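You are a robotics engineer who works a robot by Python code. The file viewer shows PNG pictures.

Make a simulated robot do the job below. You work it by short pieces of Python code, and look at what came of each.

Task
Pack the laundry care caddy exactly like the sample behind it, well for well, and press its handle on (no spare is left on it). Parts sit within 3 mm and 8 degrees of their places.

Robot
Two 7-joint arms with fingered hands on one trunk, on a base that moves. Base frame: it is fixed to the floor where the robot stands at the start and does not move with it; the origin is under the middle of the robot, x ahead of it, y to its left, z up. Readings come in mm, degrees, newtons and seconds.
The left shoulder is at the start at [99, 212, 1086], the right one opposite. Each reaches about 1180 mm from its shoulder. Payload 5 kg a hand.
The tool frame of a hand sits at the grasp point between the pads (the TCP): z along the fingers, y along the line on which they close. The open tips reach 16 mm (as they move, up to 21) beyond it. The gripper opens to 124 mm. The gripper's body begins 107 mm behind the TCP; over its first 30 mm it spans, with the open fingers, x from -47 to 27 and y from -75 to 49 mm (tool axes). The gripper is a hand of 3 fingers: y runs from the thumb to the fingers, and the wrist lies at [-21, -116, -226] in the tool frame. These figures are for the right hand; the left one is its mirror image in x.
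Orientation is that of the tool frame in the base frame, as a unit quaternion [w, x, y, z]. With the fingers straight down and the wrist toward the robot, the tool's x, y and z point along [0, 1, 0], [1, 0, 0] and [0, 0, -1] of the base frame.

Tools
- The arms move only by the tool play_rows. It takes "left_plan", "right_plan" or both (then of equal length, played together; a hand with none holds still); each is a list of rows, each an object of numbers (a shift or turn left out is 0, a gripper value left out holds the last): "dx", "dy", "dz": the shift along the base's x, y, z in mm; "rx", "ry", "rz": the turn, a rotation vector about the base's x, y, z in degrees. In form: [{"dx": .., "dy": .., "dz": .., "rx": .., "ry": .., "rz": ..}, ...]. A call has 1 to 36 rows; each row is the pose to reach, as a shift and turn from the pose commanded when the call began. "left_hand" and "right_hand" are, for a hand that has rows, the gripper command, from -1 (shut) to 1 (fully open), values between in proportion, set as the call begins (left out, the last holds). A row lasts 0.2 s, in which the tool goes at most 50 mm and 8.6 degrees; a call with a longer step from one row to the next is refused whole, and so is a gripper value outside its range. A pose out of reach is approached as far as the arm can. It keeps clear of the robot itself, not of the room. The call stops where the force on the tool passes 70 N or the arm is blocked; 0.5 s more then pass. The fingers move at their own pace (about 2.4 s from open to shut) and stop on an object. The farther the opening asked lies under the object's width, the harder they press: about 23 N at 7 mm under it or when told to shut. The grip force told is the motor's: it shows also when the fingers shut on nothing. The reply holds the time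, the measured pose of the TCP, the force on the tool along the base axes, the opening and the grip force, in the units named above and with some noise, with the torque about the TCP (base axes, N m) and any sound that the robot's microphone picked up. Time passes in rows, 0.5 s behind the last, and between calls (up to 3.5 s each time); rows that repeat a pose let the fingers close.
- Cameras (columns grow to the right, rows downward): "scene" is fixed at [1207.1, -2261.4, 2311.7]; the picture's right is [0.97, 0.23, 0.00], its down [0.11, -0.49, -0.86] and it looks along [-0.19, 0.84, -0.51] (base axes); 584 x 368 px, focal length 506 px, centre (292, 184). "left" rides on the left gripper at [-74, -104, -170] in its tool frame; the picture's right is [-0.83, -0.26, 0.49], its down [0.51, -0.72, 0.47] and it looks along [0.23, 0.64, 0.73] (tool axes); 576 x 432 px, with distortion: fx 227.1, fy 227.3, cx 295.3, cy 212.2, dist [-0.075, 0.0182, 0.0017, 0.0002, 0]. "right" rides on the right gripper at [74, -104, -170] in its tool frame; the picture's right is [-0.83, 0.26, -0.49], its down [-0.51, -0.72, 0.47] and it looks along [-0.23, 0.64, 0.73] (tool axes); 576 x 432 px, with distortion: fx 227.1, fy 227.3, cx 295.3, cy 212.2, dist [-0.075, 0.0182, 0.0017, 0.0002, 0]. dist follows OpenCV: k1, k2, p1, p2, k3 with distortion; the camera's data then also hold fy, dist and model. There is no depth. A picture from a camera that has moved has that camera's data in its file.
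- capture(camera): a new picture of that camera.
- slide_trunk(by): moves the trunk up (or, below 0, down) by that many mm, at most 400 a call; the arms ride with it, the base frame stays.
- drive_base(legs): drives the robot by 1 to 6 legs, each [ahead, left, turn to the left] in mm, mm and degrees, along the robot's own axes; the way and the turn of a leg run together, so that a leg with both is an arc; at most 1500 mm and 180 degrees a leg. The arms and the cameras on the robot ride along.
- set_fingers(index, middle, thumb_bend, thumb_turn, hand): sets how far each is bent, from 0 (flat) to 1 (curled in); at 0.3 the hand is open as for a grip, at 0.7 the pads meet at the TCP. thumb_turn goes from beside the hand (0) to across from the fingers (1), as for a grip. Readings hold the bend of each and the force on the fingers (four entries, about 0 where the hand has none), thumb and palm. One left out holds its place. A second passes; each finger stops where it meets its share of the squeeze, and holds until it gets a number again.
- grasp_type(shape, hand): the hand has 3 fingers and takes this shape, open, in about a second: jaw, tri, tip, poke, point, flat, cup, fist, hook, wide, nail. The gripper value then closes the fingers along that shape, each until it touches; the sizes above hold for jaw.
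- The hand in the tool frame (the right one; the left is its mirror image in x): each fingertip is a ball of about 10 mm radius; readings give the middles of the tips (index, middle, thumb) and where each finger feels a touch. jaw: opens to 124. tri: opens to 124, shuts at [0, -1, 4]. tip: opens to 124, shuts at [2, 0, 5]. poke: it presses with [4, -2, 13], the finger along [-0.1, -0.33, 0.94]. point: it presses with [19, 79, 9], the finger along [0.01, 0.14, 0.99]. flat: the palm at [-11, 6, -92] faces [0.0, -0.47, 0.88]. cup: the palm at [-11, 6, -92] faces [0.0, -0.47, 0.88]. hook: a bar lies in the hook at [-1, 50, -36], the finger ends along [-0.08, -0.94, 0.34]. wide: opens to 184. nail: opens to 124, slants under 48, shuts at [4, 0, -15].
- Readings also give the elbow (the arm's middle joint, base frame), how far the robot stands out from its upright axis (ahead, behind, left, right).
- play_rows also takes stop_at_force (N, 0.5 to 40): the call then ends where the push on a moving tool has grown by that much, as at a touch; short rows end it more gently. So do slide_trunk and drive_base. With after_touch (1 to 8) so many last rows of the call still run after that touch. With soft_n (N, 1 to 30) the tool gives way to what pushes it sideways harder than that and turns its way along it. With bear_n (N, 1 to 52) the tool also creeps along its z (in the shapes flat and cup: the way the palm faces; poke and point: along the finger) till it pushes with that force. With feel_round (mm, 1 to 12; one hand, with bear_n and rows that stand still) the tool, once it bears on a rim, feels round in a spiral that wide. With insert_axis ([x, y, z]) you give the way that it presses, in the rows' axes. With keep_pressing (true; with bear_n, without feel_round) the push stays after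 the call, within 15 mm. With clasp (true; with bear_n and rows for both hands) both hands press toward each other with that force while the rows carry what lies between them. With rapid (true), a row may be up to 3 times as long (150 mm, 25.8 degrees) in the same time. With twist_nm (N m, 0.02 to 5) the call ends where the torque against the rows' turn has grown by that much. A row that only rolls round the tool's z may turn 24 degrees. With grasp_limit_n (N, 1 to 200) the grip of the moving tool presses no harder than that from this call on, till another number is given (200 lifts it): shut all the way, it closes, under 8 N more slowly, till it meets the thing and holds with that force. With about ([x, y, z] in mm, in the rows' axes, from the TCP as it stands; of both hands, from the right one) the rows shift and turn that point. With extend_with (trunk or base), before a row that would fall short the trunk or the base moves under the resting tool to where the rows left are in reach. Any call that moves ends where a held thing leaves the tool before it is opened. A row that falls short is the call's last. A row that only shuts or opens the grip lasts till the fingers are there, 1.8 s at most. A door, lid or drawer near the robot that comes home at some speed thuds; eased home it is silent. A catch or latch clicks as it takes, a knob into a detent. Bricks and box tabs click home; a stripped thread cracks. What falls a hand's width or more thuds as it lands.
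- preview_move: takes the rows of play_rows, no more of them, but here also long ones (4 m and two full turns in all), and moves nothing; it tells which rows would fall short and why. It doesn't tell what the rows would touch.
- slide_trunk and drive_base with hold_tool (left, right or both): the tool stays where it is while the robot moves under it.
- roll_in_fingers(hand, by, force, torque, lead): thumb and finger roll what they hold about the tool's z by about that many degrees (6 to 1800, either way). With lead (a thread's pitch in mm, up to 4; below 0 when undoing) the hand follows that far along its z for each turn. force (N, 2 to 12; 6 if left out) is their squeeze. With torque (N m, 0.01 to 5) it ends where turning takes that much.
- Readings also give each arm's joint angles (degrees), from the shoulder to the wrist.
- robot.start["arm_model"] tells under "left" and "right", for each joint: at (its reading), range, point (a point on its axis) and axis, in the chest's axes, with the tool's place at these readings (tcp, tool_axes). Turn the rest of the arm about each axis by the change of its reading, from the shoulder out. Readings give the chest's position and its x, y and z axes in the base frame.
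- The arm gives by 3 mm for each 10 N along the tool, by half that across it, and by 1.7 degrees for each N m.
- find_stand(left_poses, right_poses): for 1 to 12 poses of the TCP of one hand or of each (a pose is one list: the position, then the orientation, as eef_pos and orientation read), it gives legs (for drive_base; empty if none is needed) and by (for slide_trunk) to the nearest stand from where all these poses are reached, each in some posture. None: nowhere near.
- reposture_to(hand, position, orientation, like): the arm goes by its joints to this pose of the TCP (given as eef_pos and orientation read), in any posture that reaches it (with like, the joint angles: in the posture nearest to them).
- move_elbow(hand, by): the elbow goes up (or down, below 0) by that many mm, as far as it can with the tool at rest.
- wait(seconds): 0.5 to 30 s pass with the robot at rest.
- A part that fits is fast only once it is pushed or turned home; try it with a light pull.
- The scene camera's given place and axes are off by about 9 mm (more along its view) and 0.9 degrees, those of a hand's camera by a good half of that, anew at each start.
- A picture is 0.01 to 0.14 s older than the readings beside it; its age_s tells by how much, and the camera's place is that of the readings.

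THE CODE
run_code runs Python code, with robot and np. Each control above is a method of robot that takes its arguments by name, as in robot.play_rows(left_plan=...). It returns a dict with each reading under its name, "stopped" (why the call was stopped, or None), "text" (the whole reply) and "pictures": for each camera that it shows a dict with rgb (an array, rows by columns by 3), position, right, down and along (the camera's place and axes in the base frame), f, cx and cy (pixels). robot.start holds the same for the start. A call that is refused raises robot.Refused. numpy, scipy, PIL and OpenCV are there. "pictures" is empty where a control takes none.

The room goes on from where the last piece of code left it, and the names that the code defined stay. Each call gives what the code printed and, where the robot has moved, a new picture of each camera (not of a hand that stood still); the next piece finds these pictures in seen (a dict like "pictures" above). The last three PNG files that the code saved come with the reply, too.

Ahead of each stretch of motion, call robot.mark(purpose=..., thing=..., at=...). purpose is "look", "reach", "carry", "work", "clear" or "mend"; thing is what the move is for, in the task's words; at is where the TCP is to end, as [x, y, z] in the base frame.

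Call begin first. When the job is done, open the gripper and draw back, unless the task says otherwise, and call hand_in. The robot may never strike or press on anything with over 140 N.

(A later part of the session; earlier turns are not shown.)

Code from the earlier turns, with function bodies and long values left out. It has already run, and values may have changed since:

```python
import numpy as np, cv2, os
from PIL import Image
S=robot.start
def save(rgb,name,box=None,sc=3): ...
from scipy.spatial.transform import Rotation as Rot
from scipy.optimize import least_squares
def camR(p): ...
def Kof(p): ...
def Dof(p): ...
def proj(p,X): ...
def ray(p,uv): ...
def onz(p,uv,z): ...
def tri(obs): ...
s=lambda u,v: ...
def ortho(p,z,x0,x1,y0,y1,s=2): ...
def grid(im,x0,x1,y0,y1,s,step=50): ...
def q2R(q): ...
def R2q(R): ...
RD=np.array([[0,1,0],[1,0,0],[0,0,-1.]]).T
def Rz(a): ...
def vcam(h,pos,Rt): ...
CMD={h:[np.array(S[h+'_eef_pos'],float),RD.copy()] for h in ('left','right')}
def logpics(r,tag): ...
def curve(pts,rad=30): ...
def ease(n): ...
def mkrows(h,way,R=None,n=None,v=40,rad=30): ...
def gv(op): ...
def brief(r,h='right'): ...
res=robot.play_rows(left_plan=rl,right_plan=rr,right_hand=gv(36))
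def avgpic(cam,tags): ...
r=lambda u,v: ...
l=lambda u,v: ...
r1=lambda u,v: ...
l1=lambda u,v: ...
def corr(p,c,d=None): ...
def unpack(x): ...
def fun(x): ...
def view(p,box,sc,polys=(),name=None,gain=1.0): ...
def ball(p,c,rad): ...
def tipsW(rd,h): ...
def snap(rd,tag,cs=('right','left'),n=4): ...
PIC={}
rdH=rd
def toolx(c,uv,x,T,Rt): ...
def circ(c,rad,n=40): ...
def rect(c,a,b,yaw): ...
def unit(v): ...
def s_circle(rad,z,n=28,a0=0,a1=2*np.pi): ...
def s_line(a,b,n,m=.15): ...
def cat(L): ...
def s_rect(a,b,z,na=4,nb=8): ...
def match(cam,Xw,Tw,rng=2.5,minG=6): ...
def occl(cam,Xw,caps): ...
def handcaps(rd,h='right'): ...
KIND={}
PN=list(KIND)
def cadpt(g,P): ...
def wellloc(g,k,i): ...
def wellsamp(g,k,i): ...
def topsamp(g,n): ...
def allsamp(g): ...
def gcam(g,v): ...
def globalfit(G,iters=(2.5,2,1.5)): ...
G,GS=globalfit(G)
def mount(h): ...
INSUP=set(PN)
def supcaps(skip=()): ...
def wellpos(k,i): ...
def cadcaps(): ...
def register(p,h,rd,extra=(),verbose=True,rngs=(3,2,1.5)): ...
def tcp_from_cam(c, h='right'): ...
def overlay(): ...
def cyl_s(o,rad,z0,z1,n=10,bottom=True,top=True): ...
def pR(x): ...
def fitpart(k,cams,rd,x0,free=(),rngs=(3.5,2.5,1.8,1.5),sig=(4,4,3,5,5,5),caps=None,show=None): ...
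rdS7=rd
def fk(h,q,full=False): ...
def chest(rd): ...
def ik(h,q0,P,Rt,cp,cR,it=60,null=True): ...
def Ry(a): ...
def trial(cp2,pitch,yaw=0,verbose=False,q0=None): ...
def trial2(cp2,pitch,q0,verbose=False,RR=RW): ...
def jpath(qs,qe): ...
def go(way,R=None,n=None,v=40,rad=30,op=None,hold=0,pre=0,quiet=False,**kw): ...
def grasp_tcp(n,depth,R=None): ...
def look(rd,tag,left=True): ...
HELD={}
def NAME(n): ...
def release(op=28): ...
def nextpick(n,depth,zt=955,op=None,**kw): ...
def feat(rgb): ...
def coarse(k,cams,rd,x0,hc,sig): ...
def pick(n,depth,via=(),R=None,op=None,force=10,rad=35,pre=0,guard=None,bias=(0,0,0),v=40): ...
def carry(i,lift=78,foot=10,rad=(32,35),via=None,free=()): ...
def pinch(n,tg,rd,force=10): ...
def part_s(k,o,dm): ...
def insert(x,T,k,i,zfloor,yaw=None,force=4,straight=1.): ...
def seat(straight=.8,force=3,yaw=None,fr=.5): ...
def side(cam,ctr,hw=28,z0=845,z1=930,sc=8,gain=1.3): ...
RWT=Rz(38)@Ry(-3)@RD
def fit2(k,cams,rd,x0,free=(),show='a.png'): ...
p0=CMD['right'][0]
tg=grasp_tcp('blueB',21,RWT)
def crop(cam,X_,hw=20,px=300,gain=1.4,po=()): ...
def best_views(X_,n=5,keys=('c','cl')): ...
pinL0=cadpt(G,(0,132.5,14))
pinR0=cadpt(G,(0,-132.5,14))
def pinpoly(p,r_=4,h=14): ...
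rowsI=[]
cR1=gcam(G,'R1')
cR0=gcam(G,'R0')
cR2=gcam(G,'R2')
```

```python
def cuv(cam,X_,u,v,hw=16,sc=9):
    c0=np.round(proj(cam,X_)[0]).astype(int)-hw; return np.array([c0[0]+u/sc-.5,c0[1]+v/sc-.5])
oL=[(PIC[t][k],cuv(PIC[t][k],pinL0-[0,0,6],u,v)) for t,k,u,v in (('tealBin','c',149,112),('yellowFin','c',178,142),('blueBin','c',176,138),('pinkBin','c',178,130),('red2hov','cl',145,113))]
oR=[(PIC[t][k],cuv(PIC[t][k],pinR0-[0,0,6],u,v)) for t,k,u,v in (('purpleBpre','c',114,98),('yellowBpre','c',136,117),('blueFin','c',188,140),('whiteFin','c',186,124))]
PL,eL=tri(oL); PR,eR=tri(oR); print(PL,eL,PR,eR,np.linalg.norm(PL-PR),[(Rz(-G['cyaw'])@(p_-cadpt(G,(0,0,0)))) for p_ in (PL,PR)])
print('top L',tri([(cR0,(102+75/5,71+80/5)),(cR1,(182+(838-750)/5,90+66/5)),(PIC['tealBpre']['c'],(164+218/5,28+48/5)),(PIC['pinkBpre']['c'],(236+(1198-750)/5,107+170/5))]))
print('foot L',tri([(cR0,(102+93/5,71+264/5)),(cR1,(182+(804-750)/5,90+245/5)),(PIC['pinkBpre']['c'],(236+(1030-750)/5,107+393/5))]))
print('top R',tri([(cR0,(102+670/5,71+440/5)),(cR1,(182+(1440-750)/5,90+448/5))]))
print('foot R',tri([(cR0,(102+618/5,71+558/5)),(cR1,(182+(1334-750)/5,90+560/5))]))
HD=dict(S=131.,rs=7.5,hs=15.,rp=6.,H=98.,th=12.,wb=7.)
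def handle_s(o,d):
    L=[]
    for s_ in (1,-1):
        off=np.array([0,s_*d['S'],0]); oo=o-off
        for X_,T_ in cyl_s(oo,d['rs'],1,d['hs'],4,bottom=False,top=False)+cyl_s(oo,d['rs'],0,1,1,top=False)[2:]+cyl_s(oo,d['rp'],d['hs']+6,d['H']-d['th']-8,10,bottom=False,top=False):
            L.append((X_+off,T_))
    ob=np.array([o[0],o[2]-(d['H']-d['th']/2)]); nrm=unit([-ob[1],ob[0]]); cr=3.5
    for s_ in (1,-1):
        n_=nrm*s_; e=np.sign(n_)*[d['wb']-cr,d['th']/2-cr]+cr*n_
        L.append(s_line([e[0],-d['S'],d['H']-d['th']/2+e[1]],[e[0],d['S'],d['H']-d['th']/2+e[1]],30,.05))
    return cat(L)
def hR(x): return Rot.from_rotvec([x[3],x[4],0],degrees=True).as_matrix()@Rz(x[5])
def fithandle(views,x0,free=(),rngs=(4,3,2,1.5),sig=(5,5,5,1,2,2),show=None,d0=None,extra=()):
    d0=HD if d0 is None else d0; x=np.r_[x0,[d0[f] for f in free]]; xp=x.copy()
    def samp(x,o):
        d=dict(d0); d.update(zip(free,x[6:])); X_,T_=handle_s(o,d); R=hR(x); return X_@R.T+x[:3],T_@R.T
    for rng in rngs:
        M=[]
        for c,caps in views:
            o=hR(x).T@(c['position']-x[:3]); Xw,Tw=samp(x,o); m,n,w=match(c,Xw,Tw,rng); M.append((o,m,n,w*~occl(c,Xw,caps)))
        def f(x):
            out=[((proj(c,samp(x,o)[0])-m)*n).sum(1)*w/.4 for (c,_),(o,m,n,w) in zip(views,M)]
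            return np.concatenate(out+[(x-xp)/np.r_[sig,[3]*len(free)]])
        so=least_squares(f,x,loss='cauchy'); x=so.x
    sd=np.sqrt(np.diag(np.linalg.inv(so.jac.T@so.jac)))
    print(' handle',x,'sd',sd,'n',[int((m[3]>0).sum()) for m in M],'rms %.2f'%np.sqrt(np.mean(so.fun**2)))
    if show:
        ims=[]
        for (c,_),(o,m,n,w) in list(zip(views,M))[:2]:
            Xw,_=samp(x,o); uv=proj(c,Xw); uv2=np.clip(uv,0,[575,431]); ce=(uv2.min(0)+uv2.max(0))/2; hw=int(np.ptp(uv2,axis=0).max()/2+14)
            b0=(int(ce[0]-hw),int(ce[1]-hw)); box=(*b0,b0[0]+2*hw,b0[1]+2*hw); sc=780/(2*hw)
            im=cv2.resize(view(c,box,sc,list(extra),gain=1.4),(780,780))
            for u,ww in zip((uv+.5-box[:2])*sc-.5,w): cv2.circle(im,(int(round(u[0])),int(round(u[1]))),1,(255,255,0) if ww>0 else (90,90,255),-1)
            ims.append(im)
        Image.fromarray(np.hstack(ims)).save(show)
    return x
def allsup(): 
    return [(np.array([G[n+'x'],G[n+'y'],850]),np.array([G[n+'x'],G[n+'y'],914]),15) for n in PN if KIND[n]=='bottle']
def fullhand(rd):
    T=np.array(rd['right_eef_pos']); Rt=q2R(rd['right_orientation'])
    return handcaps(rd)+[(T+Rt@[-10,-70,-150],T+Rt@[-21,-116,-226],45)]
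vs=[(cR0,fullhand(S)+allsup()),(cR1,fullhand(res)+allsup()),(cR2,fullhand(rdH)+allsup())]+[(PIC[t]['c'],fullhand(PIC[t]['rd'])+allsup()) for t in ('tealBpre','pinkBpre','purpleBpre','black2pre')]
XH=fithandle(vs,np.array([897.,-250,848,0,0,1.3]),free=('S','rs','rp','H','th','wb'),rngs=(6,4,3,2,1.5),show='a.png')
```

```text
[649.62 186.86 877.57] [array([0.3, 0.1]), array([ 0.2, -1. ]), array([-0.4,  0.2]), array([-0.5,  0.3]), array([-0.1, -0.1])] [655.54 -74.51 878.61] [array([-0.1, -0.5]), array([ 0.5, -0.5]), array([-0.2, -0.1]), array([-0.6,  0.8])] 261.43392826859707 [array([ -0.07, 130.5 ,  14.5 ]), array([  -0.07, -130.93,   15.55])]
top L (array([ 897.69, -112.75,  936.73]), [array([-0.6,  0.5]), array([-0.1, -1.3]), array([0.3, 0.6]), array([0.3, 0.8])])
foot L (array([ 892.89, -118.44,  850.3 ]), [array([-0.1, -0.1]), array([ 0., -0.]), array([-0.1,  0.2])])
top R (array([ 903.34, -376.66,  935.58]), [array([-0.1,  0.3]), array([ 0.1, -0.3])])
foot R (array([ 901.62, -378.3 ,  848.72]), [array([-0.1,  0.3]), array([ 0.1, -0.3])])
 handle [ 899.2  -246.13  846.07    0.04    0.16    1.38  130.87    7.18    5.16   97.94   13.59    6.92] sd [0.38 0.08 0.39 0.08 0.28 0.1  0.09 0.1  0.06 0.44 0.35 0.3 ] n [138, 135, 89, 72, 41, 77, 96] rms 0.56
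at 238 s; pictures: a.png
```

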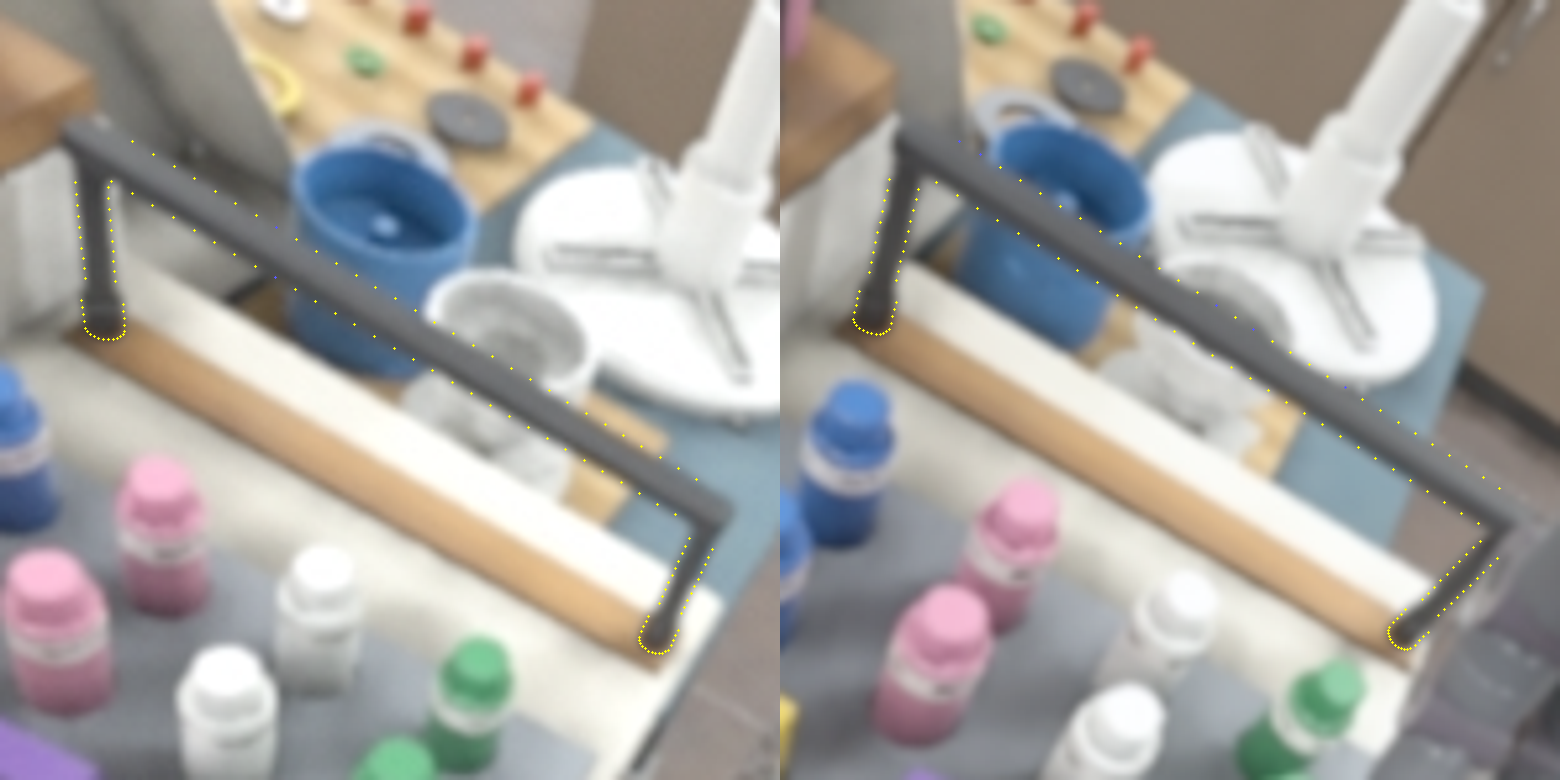

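```python
HD.update(S=130.85,rs=7.2,rp=5.2,H=98.,th=13.6,wb=6.9)
PINS=[cadpt(G,(0,130.8,15)),cadpt(G,(0,-130.8,15))]
smp=[(PIC[t]['c'],fullhand(PIC[t]['rd'])) for t in ('s7h','tealBhov','red3pre') if PIC[t].get('c') is not None]+[(gcam(G,'R4'),fullhand(rdS7)),(gcam(G,'L1'),handcaps(res,'left')),(gcam(G,'L0'),handcaps(S,'left'))]
XS=fithandle(smp,np.array([857.,53,931,0,0,1.3]),rngs=(6,4,3,2,1.5),show='b.png')
release(34)
RH=Rz(1.4)@Ry(-3)@RD
p0=CMD['right'][0]
robot.mark(purpose='clear',thing='blue bottle',at=[675,110,1000])
rd=go([np.r_[p0[:2],985],(675,110,1000)],Rz(12)@Ry(-3)@RD,rad=35,n=8)
bar=np.array([899.3,-246.1,846.07+98-6.8]); tgH=bar-RH@[-2,0,4.2]; print(tgH)
robot.mark(purpose='reach',thing='handle',at=[float(a) for a in tgH])
rd=robot.grasp_type(shape='jaw',hand='right'); brief(rd)
rd=go([(690,-235,1005),np.r_[tgH[:2],1005],tgH+[0,0,28]],RH,rad=[110,40],op=32,v=42)
c,cl,T=look(rd,'hhov')
xh=fithandle([(c,fullhand(rd)+allsup()),(cl,fullhand(rd)+allsup())],XH[:6],rngs=(3,2,1.5),show='a.png')
```

```text
handle [855.43  52.3  933.73  -0.12   0.06   1.35] sd [0.19 0.09 0.09 0.06 0.17 0.06] n [91, 93, 105, 80] rms 1.06
t=241.7 stop=None pos=[676.5, 113.2, 1003.1] cmd=[ 675.  110. 1000.] rerr=[0.05, -0.25, -0.3] F=[1.4, 0.8, 2.3] T=[-0.04, 0.08, 0.0] op=33.9 gf=0.1 tips=[[0.2, 25.9, 4.8], [-11.9, -3.7, -57.2], [0.3, -28.5, 3.3]] ff=[0.1, 0.0, 0.0, 0.1, 0.0, 0.0]
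[ 899.03 -244.11  941.46]
t=242.6 stop=None pos=[675.0, 112.0, 998.8] cmd=[ 675.  110. 1000.] rerr=[-0.08, 0.14, -0.23] F=[0.1, -0.3, 1.2] T=[0.0, -0.01, -0.01] op=113.4 gf=0.0 tips=[[7.5, 69.1, 4.9], [-15.9, 63.7, 4.6], [0.6, -71.5, 2.2]] ff=[0.0, 0.0, 0.1, 0.1, 0.0, 0.0]
t=247.3 stop=None pos=[899.5, -243.8, 969.2] cmd=[ 899.03 -244.11  969.46] rerr=[0.21, 0.0, -0.26] F=[-0.8, -0.8, -0.9] T=[-0.01, 0.03, -0.01] op=31.4 gf=0.0 tips=[[8.0, 24.9, 5.2], [-15.8, 26.2, 5.2], [0.7, -26.3, 4.1]] ff=[0.0, 0.0, 0.1, 0.0, 0.0, 0.0]
 look hhov T [ 898.3  -244.42  967.59] reading [899.5, -243.8, 969.2] d [-0.02  0.02 -0.06 -0.8   0.21  0.67]
 handle [ 898.4  -246.89  846.01    0.15    0.23    1.36] sd [0.19 0.12 0.26 0.14 0.17 0.08] n [110, 110] rms 0.94
at 247 s; pictures: scene, right, b.png, a.png
```

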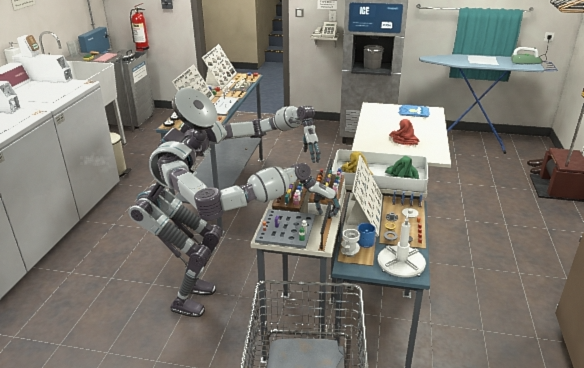

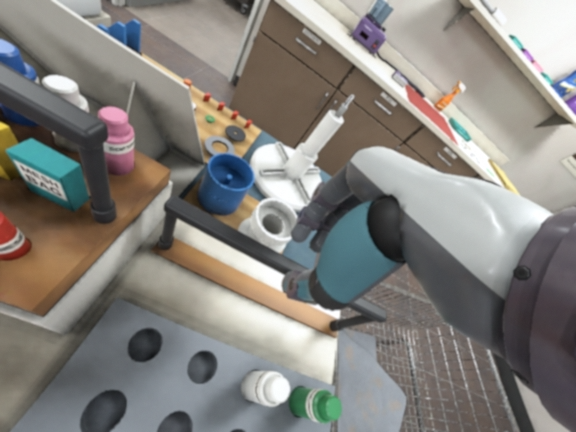

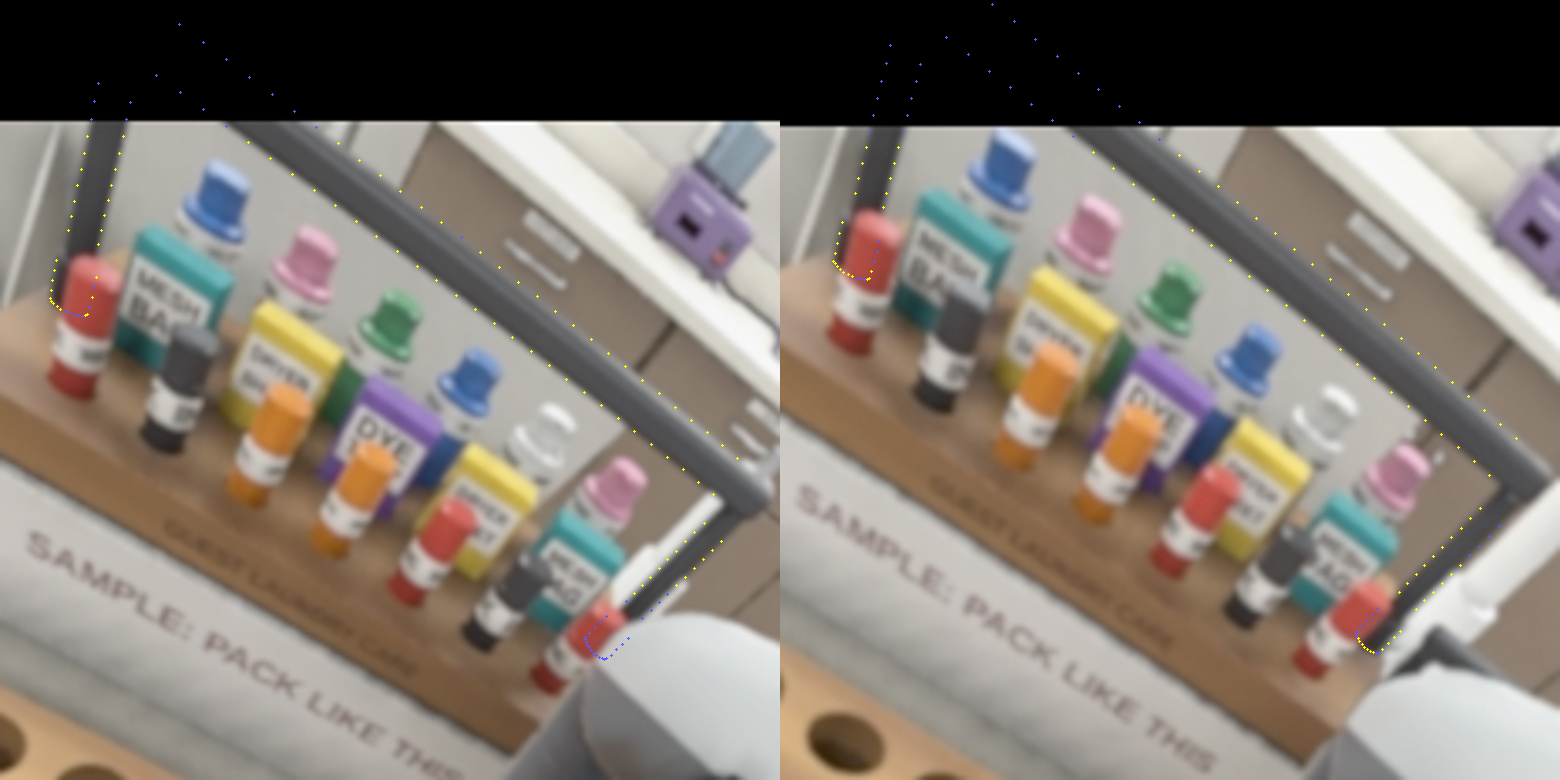

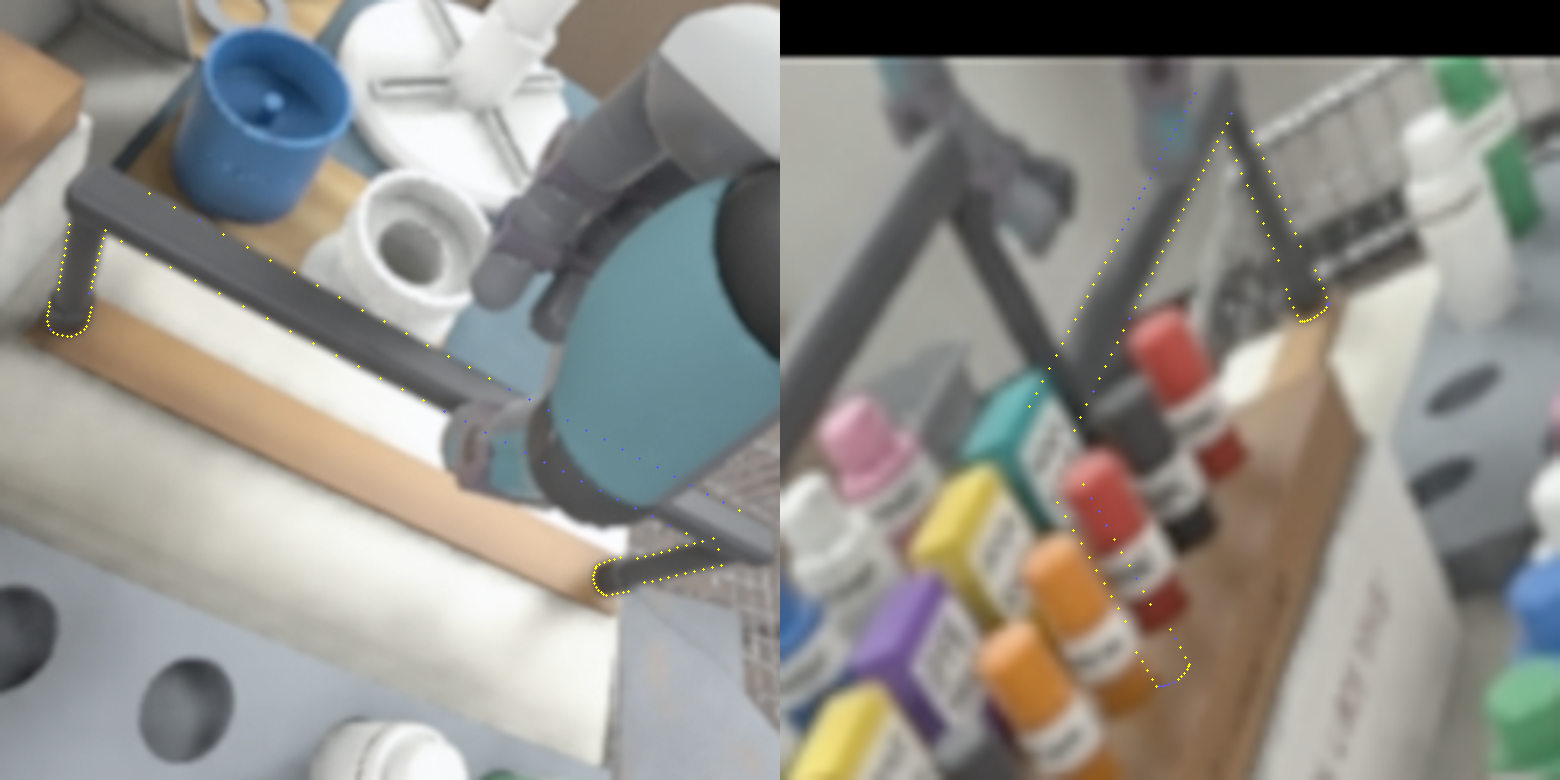

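```python
rd=go([np.array([899.2,-244.5,942.2])],n=4)
rd=go([CMD['right'][0]],n=1,op=0,grasp_limit_n=22)
print(rd['text'])
c,cl,T=look(rd,'hg')
xh=fithandle([(c,fullhand(rd)+allsup())],xh,rngs=(2,1.5),sig=(2,2,2,1,1,1))
crop(c,T,60,840); Image.fromarray(crop(c,T,60,840)).save('a.png')
```

```text
t=248.6 stop=None pos=[898.8, -245.2, 943.6] cmd=[ 899.2 -244.5  942.2] rerr=[0.21, 0.0, -0.26] F=[-0.8, -0.4, -0.2] T=[-0.01, 0.0, 0.0] op=31.4 gf=0.1 tips=[[8.0, 24.9, 5.2], [-15.8, 26.2, 5.2], [0.7, -26.3, 4.1]] ff=[0.0, 0.0, 0.0, 0.0, 0.1, 0.0]
t=250.0 stop=None pos=[898.9, -245.3, 943.9] cmd=[ 899.2 -244.5  942.2] rerr=[0.21, 0.0, -0.26] F=[0.2, -0.7, 1.2] T=[0.01, 0.0, 0.0] op=8.0 gf=22.3 tips=[[8.5, 12.8, 6.5], [-15.7, 14.8, 5.0], [-0.4, -18.5, 4.1]] ff=[10.6, 2.7, 0.1, 0.1, 13.4, 0.0]
   touch [[8.9, 6.0, 5.5], [-15.8, 5.9, 4.8], [0.6, -9.6, 3.9]]
t: 250.0
left_eef_pos: [698.3, 359.3, 951.6]
left_orientation: [0.001, 0.953, 0.303, 0.001]
left_force: [0.3, -0.1, -0.1]
left_mean force: [0.08, -0.06, -0.01]
left_torque: [-0.01, -0.01, -0.02]
left_opening: 123.7
left_gripper_force: 0.1
left_shape: jaw
left_bend: [0.3, 0.3, 0.3, 0.97]
left_finger forces: [0.0, 0.0, 0.1, 0.1, 0.1, 0.0]
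left_fingertips: [[-9.2, 71.6, 4.5], [16.2, 72.3, 4.8], [0.0, -71.3, 2.5]]
left_joint angles: [83.8, 62.7, -25.9, 105.6, 93.0, -84.5, -22.1]
left_elbow: [292.2, 632.0, 972.0]
right_eef_pos: [898.9, -245.3, 943.9]
right_orientation: [0.017, 0.7, 0.714, 0.02]
right_force: [0.2, -0.7, 1.2]
right_mean force: [0.26, -0.08, 0.35]
right_torque: [0.01, 0.0, 0.0]
right_opening: 8.0
right_gripper_force: 22.3
right_shape: jaw
right_bend: [0.67, 0.67, 0.66, 1.0]
right_finger forces: [10.6, 2.7, 0.1, 0.1, 13.4, 0.0]
right_fingertips: [[8.5, 12.8, 6.5], [-15.7, 14.8, 5.0], [-0.4, -18.5, 4.1]]
right_touch: [[8.9, 6.0, 5.5], [-15.8, 5.9, 4.8], [0.6, -9.6, 3.9]]
right_joint angles: [129.8, 49.5, -88.9, 93.7, 64.5, -65.7, 48.5]
right_elbow: [433.0, -553.9, 1129.5]
right joints allow a turn about the tool's z of: [160.0, -140.0]
trunk travel left (down, up): [-290.0, 273.0]
robot x, y, heading: [0.9, 0.5, -0.2]
stands out: [963.0, 295.0, 723.0, 634.0]
chest position: [79.8, -0.4, 1113.8]
chest axes: [[0.8152, 0.0, -0.5792], [0.0, 1.0, 0.0], [0.5792, 0.0, 0.8152]]
 look hg T [ 898.72 -245.06  944.03] reading [898.9, -245.3, 943.9] d [ 0.02 -0.   -0.06  0.2   0.92 -0.33]
 handle [ 897.89 -246.39  847.32    0.56   -0.03    1.69] sd [0.25 0.12 0.5  0.24 0.17 0.14] n [105] rms 0.87
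at 250 s; pictures: scene, right, a.png
```

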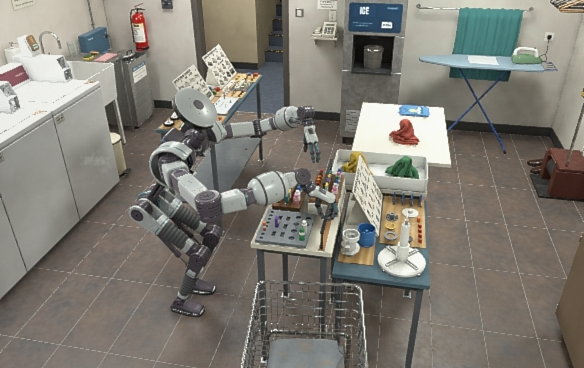

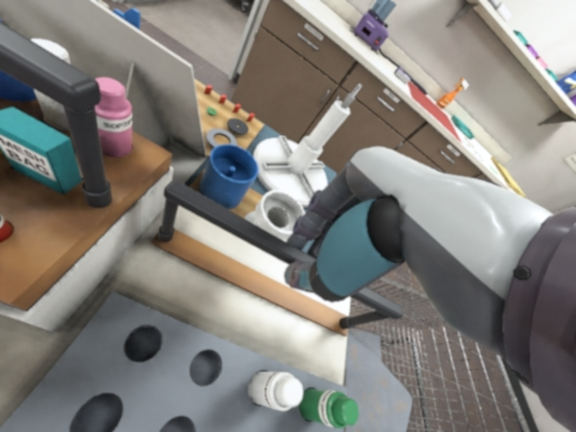

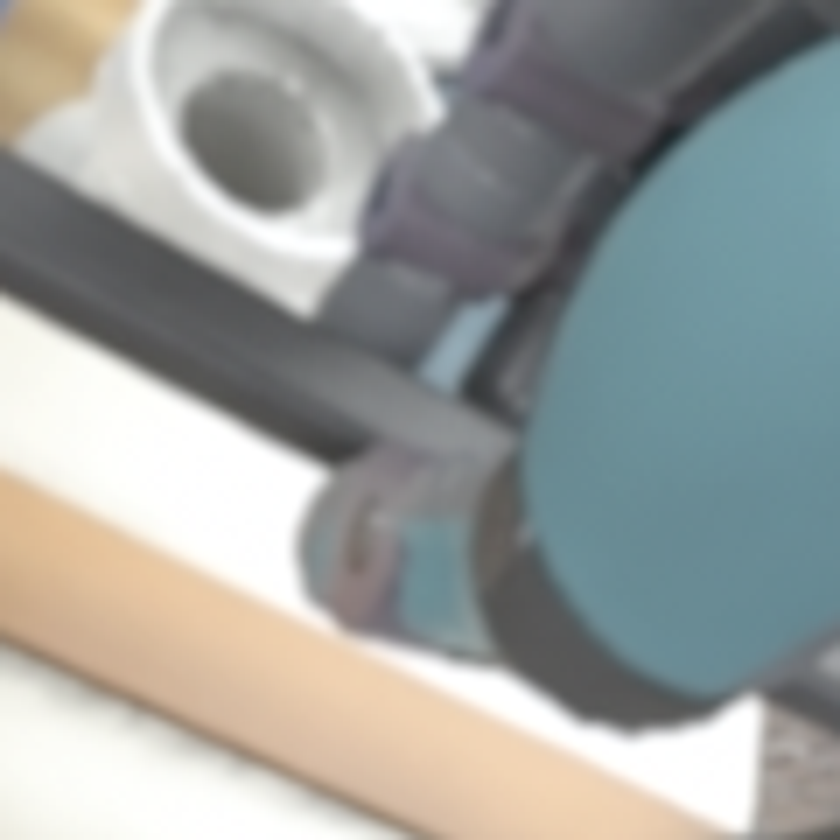

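```python
TH0=T.copy(); offH=np.array([898.2,-246.6,846.2])-T
cadc=cadpt(G,(0,0,0))
robot.mark(purpose='carry',thing='handle',at=[float(a) for a in (cadc-offH)])
rd=go([CMD['right'][0]+[0,0,26]],n=6,stop_at_force=10)
c,cl,T=look(rd,'hl')
xh=fithandle([(c,fullhand(rd)+allsup())],np.r_[T+offH,0,0,1.4],rngs=(8,5,3,2,1.5),sig=(4,3,2,2,3,3),show='a.png')
```

```text
t=251.6 stop=None pos=[898.9, -245.1, 970.4] cmd=[ 899.2 -244.5  968.2] rerr=[0.21, 0.0, -0.26] F=[-0.2, 0.8, -0.7] T=[-0.01, 0.01, -0.01] op=8.6 gf=21.6 tips=[[8.5, 12.8, 6.5], [-14.8, 15.3, 2.9], [-0.1, -16.8, 4.3]] ff=[15.7, 6.7, 0.0, 0.0, 22.4, 0.1]
   touch [[9.0, 5.4, 5.2], [-15.4, 8.5, 3.4], [-0.3, -9.2, 3.6]]
 look hl T [ 898.15 -245.41  968.46] reading [898.9, -245.1, 970.4] d [ 0.01  0.01 -0.01 -0.14  0.43 -0.26]
 handle [ 898.07 -248.73  871.7    -0.85   -0.02    4.49] sd [0.23 0.14 0.5  0.26 0.17 0.15] n [96] rms 0.87
at 252 s; pictures: scene, right, a.png
```

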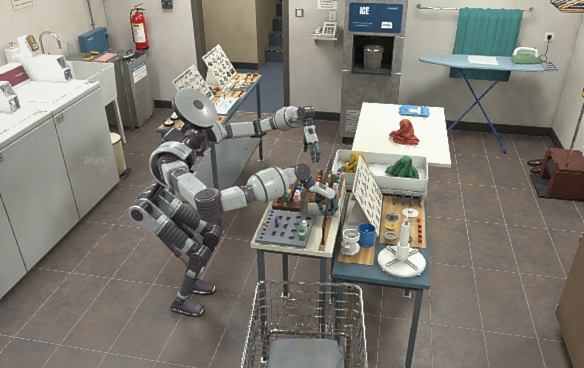

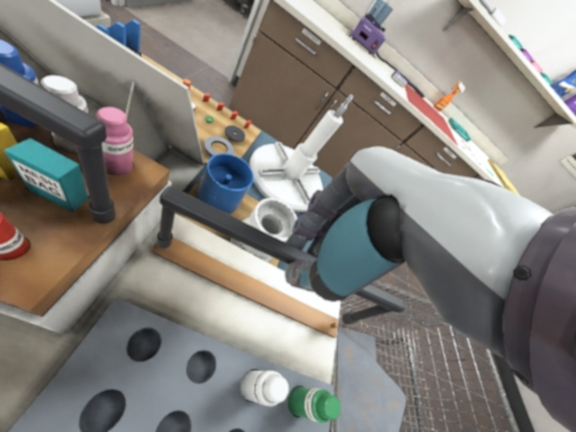

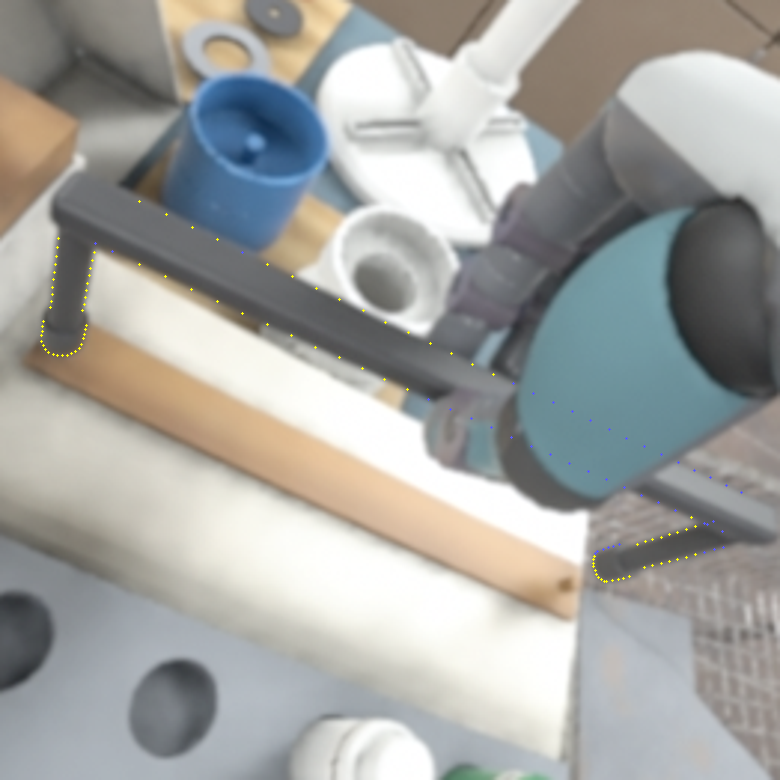

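```python
Rc=Rz(G['cyaw'])@hR(xh).T; Rn=Rc@CMD['right'][1]
Tm=.5*(T+np.array(rd['right_eef_pos'])); offH=Rc@(xh[:3]-T)
hv=cadc+[0,0,25]-offH; p0=CMD['right'][0]; zt=941-offH[2]; print(hv,zt)
rd=go([np.r_[p0[:2],zt],(668,p0[1],zt),np.r_[hv[:2],zt],hv],Rn,rad=[28,85,28],v=36)
c,cl,T=look(rd,'hover1')
pp=[(circ(p_,3.5),(255,0,0)) for p_ in PINS]
xh=fithandle([(c,fullhand(rd)+cadcaps()),(cl,fullhand(rd)+cadcaps())],np.r_[T+offH,0,0,G['cyaw']],rngs=(6,4,3,2,1.5),sig=(4,3,2,2,3,3),show='a.png',extra=pp)
def feet(x): return [x[:3]+hR(x)@[0,s_*HD['S'],0] for s_ in (1,-1)]
print([f-p_ for f,p_ in zip(feet(xh),PINS)])
def pinview(c,cl,x,name='b.png'):
    po=pp+[(circ(f,7.2),(255,255,0)) for f in feet(x)]
    Image.fromarray(np.vstack([np.hstack([crop(cc,p_+[0,0,2],22,440,po=q_) for cc,p_ in ((c,PINS[0]),(c,PINS[1]),(cl,PINS[0]))]) for q_ in (po,())])).save(name)
pinview(c,cl,xh)
```

```text
[652.87  58.27 984.86] 1037.797126330621
t=255.2 stop=stopped in row 16 (right hand): the held thing left the tool; the commanded pose is now the measured one pos=[666.2, -182.4, 1037.2] cmd=[652.87  58.27 984.86] rerr=[-0.19, -0.56, 1.23] F=[-1.1, -1.1, -0.4] T=[0.09, 0.01, 0.01] op=0.0 gf=11.5 tips=[[9.1, 7.3, 5.3], [-16.8, 7.9, 5.0], [0.3, -10.0, 4.4]] ff=[0.0, 0.0, 0.1, 0.0, 0.0, 0.0]
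Traceback (most recent call last):
  File "code55", line 5, in <module>
    rd=go([np.r_[p0[:2],zt],(668,p0[1],zt),np.r_[hv[:2],zt],hv],Rn,rad=[28,85,28],v=36)
  File "code22", line 14, in go
    CMD['right']=[np.array(rd['right_eef_pos'],float),e[1]]; raise RuntimeError('stopped: '+str(rd['stopped']))
                                                             ^^^^^^^^^^^^^^^^^^^^^^^^^^^^^^^^^^^^^^^^^^^^^^^^^^
RuntimeError: stopped: stopped in row 16 (right hand): the held thing left the tool; the commanded pose is now the measured one
at 255 s; pictures: scene, right
```

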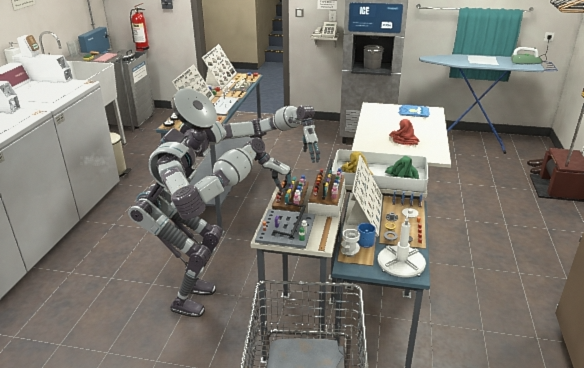

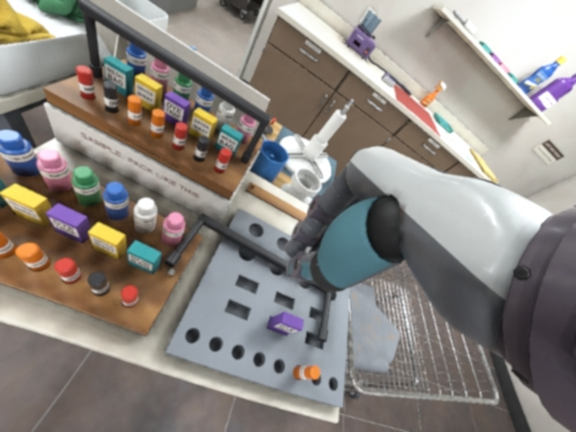

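```python
rd=robot.wait(seconds=.5); print(rd['text'])
CMD['right']=[np.array(rd['right_eef_pos'],float),q2R(rd['right_orientation'])]
c,cl,T=look(rd,'drop')
o=snap(rd,'dropS',('scene',),8)
view(c,(120,170,380,420),5,overlay(),'a.png',gain=1.3)
view(cl,(310,0,480,190),6,[],'b.png',gain=1.3)
view(o['scene'],(245,165,345,260),12,[],'c.png',gain=1.2)
```

```text
t: 255.9
left_eef_pos: [698.8, 359.7, 951.4]
left_orientation: [0.002, 0.953, 0.303, 0.001]
left_force: [-1.0, -0.9, 0.6]
left_mean force: [0.02, 0.02, -0.02]
left_torque: [-0.04, 0.0, 0.02]
left_opening: 123.7
left_gripper_force: 0.1
left_shape: jaw
left_bend: [0.3, 0.3, 0.3, 0.97]
left_finger forces: [0.1, 0.0, 0.0, 0.0, 0.0, 0.1]
left_fingertips: [[-9.2, 71.6, 4.5], [16.2, 72.3, 4.8], [0.0, -71.3, 2.5]]
left_joint angles: [84.1, 62.8, -26.1, 105.6, 93.1, -84.6, -22.0]
left_elbow: [291.9, 632.4, 969.9]
right_eef_pos: [668.6, -179.6, 1036.8]
right_orientation: [0.019, 0.71, 0.703, 0.024]
right_force: [-0.8, 0.9, 0.7]
right_mean force: [0.2, -0.19, 0.14]
right_torque: [-0.02, -0.03, 0.01]
right_opening: 0.0
right_gripper_force: 21.9
right_shape: jaw
right_bend: [0.7, 0.72, 0.7, 1.0]
right_finger forces: [0.0, 0.0, 0.0, 0.1, 0.0, 0.1]
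right_fingertips: [[10.1, 5.0, 4.9], [-14.3, 3.0, 2.7], [0.3, -5.1, 3.1]]
right_joint angles: [140.3, 58.7, -84.9, 128.0, 69.3, -84.9, 70.3]
right_elbow: [364.1, -602.0, 1173.5]
trunk travel left (down, up): [-289.0, 275.0]
robot x, y, heading: [0.9, 0.5, -0.2]
stands out: [777.0, 295.0, 723.0, 680.0]
chest position: [80.5, 1.5, 1111.8]
chest axes: [[0.8144, -0.0002, -0.5803], [0.0, 1.0, -0.0003], [0.5803, 0.0003, 0.8144]]
 look drop T [ 667.85 -179.23 1038.64] reading [668.6, -179.6, 1036.8] d [ 0.02 -0.02 -0.02  0.43  1.28  2.52]
at 256 s; pictures: scene, a.png, b.png, c.png
```

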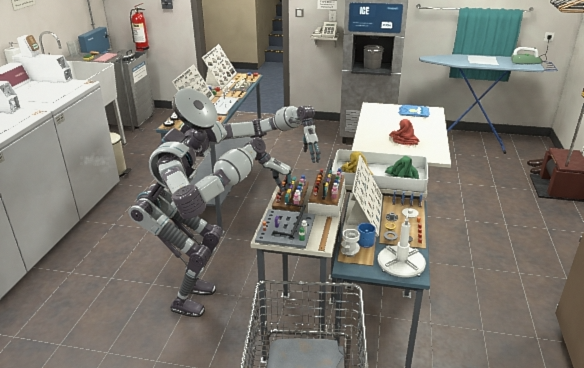

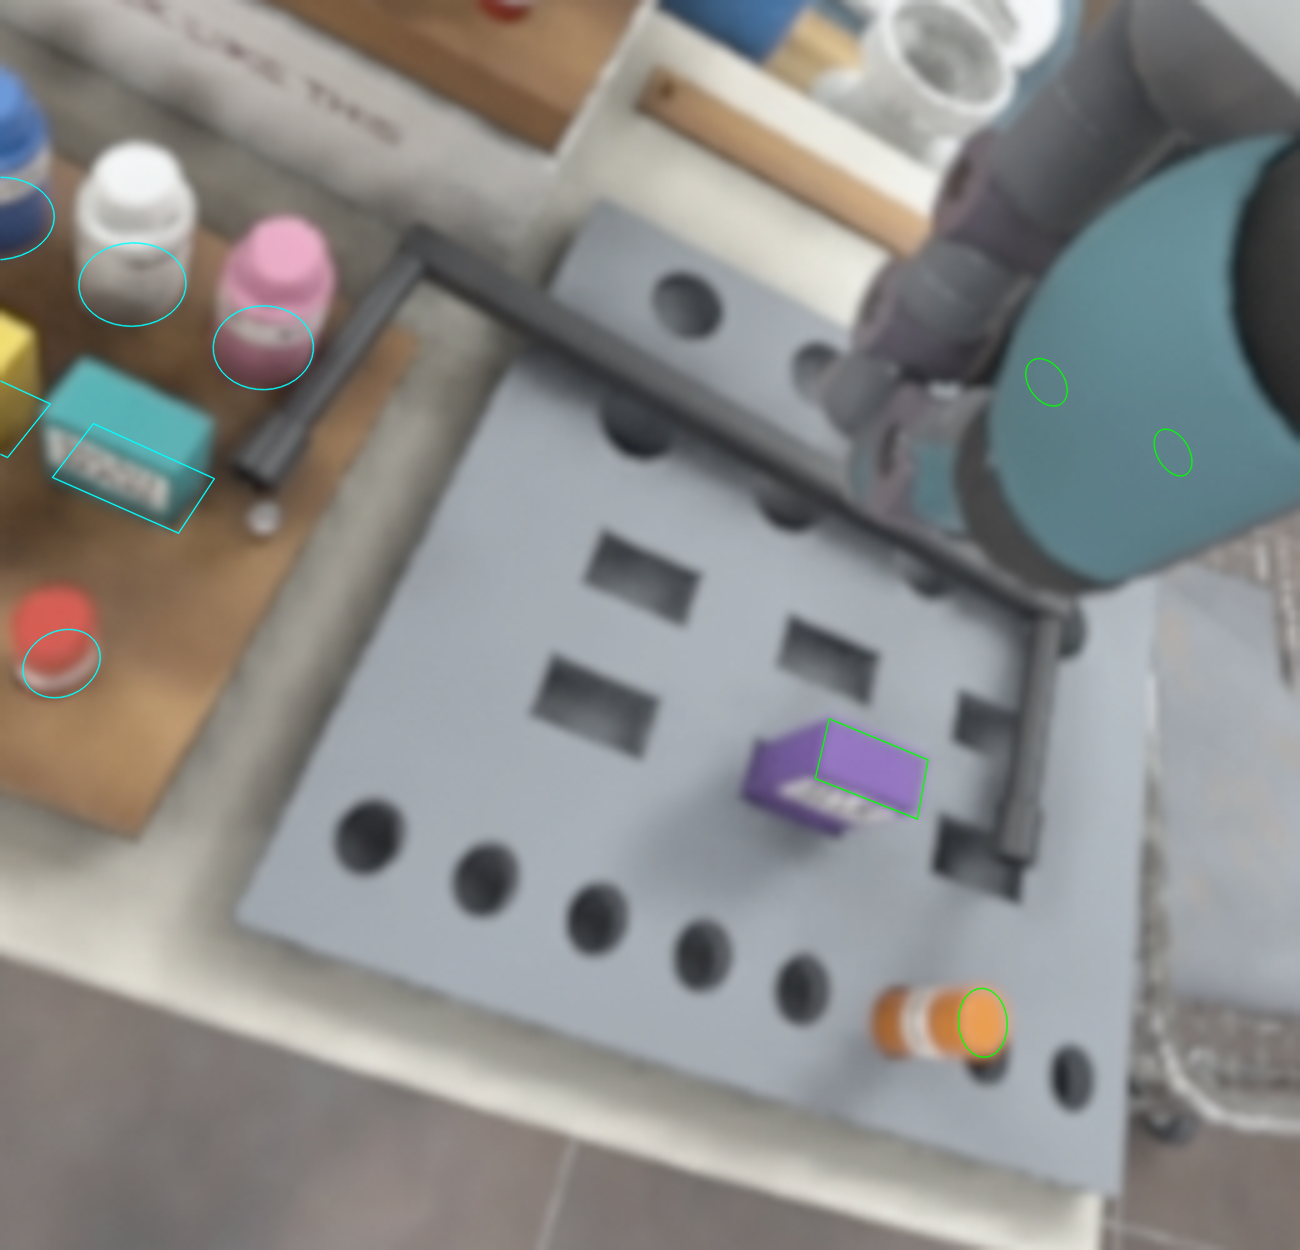

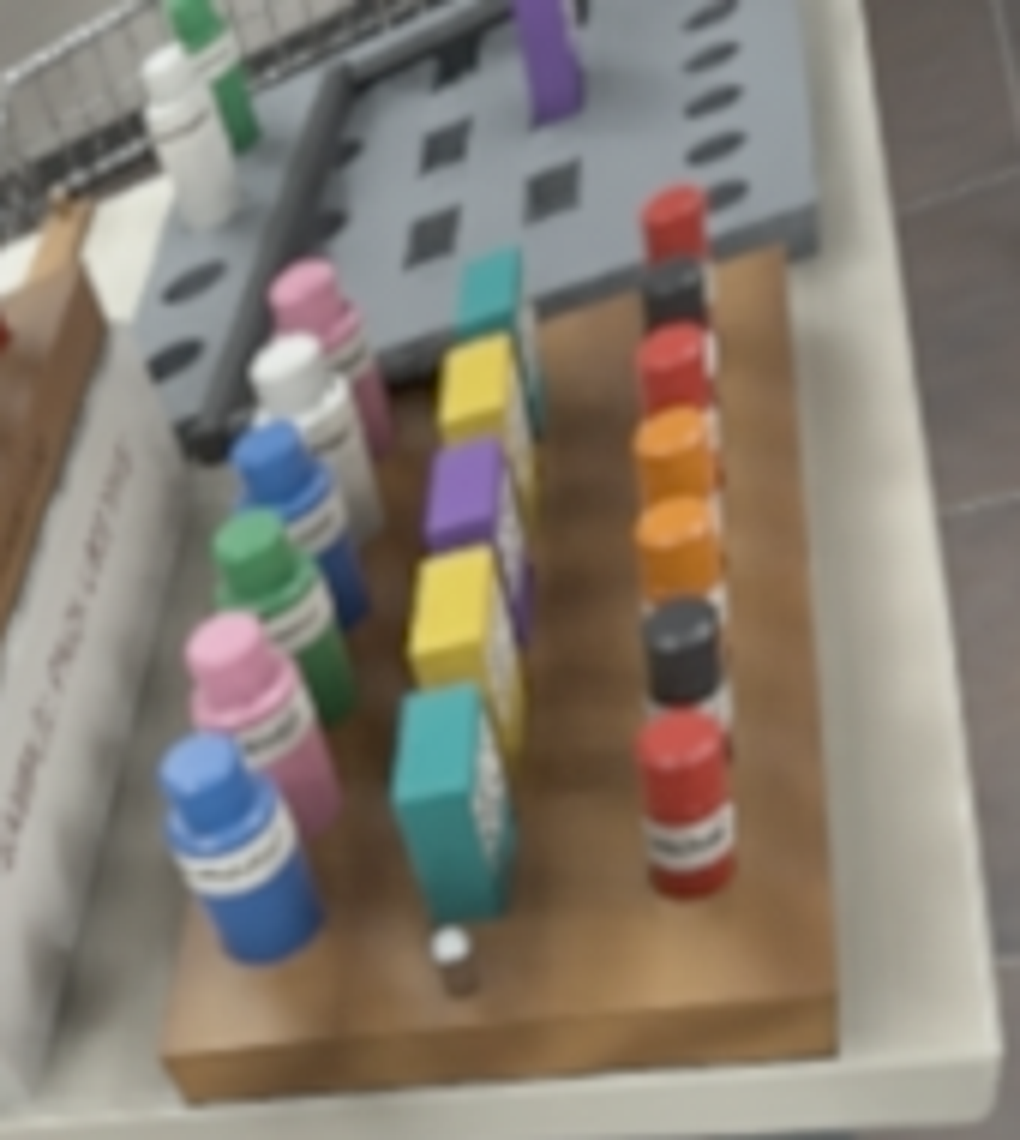

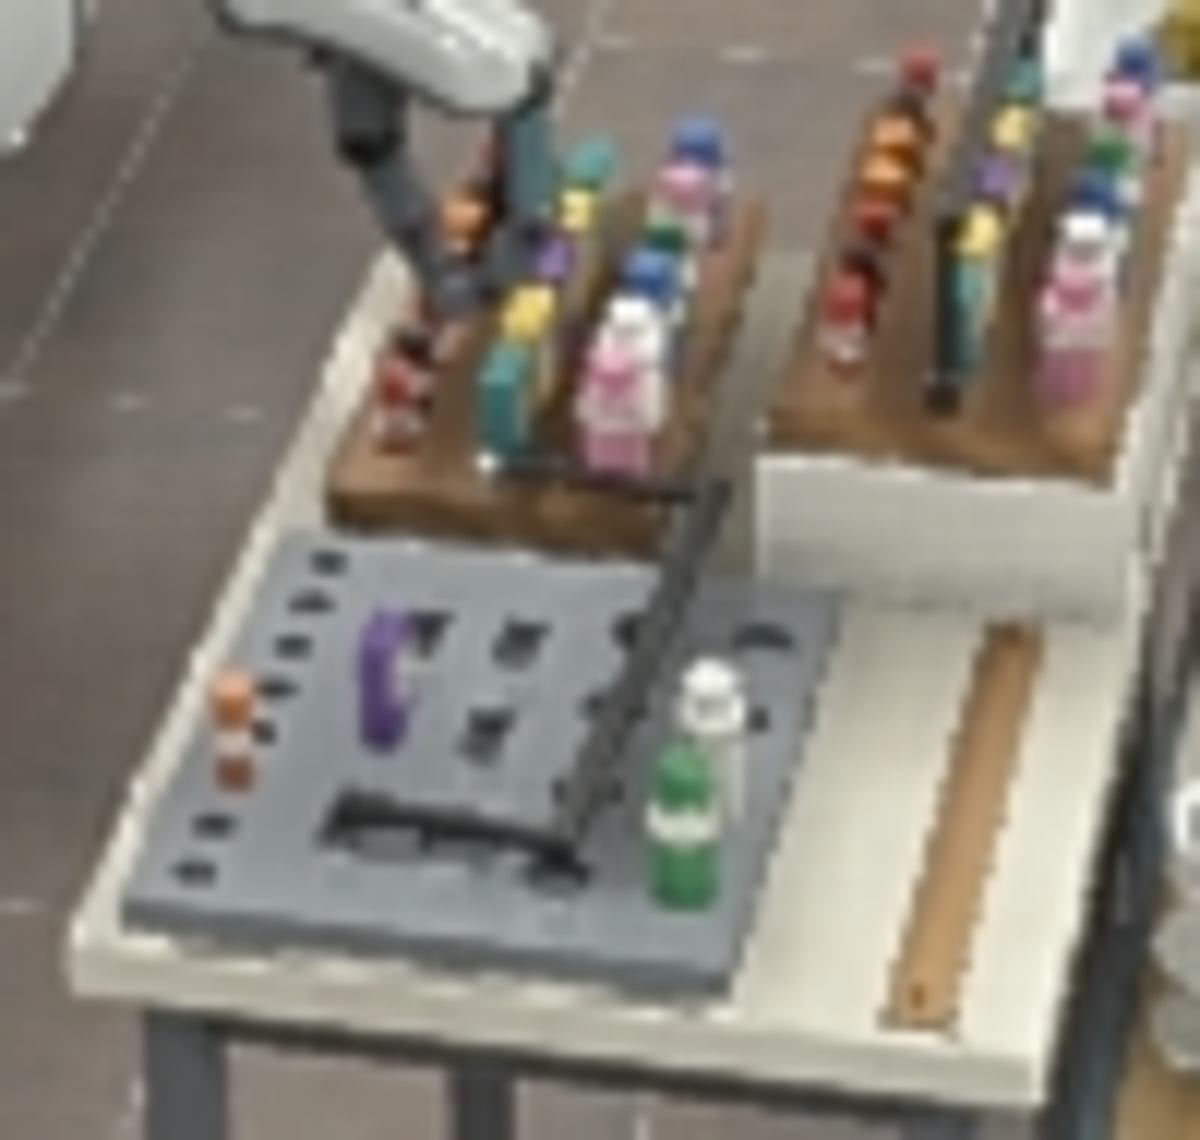

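```python
_hR=hR
def hR(x): return Rot.from_rotvec([x[3],x[4],0],degrees=True).as_matrix()@Rz(x[5])@BASE
BASE=Ry(90)
c,cl=PIC['drop']['c'],PIC['drop']['cl']; rdD=PIC['drop']['rd']
for nm,uv,z in (('Lfoot',(255,475),870.5),('Lcorner',(425,250),868),('Rfoot',(1015,858),862.5),('Rcorner',(1050,610),862.5)):
    print(nm,onz(c,(120+uv[0]/5-.5,170+uv[1]/5-.5),z)[0])
print(tri([(c,(120+425/5-.5,170+250/5-.5)),(cl,(310+205/6-.5,435/6-.5))]),tri([(c,(120+1050/5-.5,170+610/5-.5)),(cl,(310+340/6-.5,78/6-.5))]))
spare=[(np.array([G[n+'x'],G[n+'y'],850]),np.array([G[n+'x'],G[n+'y'],G['z'+KIND[n]]-5]),15) for n in INSUP]
xl=fithandle([(c,fullhand(rdD)+cadcaps()+spare),(cl,fullhand(rdD)+cadcaps()+spare)],np.array([666,-203,866.5,1.7,1,0]),rngs=(6,4,3,2,1.5),sig=(5,5,2,1,2,3),show='a.png')
print('bar centre',xl[:3]+hR(xl)@[0,0,91],'ends',[xl[:3]+hR(xl)@[0,s_*131,91] for s_ in (1,-1)],'feet',[xl[:3]+hR(xl)@[0,s_*131,0] for s_ in (1,-1)])
cg=PIC['hg']['c']
Image.fromarray(np.hstack([view(cg,(30,50,130,150),7,[],gain=1.7),view(cg,(150,165,230,245),8.75,[],gain=1.7)])).save('b.png')
Image.fromarray(np.hstack([view(gcam(G,'L0'),(425,140,485,200),11,[],gain=1.7),view(PIC['hg']['cl'],(195,80,255,140),11,[],gain=1.7)])).save('c.png')
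```

```text
Lfoot [666.91 -64.11 870.5 ]
Lcorner [757.75 -68.65 868.  ]
Rfoot [ 658.55 -332.82  862.5 ]
Rcorner [ 748.19 -332.71  862.5 ]
(array([757.39, -68.79, 870.5 ]), [array([ 0.3, -0.5]), array([0.5, 0.1])]) (array([ 744.36, -328.36,  868.96]), [array([-0. ,  0.1]), array([-0., -0.])])
 handle [ 661.16 -203.04  867.78    1.2     1.52   -1.91] sd [0.26 0.24 0.54 0.18 0.34 0.11] n [89, 56] rms 0.76
bar centre [ 752.08 -206.05  865.31] ends [array([756.49, -75.15, 867.94]), array([ 747.67, -336.95,  862.68])] feet [array([665.57, -72.14, 870.41]), array([ 656.75, -333.94,  865.15])]
at 256 s; pictures: a.png, b.png, c.png
```

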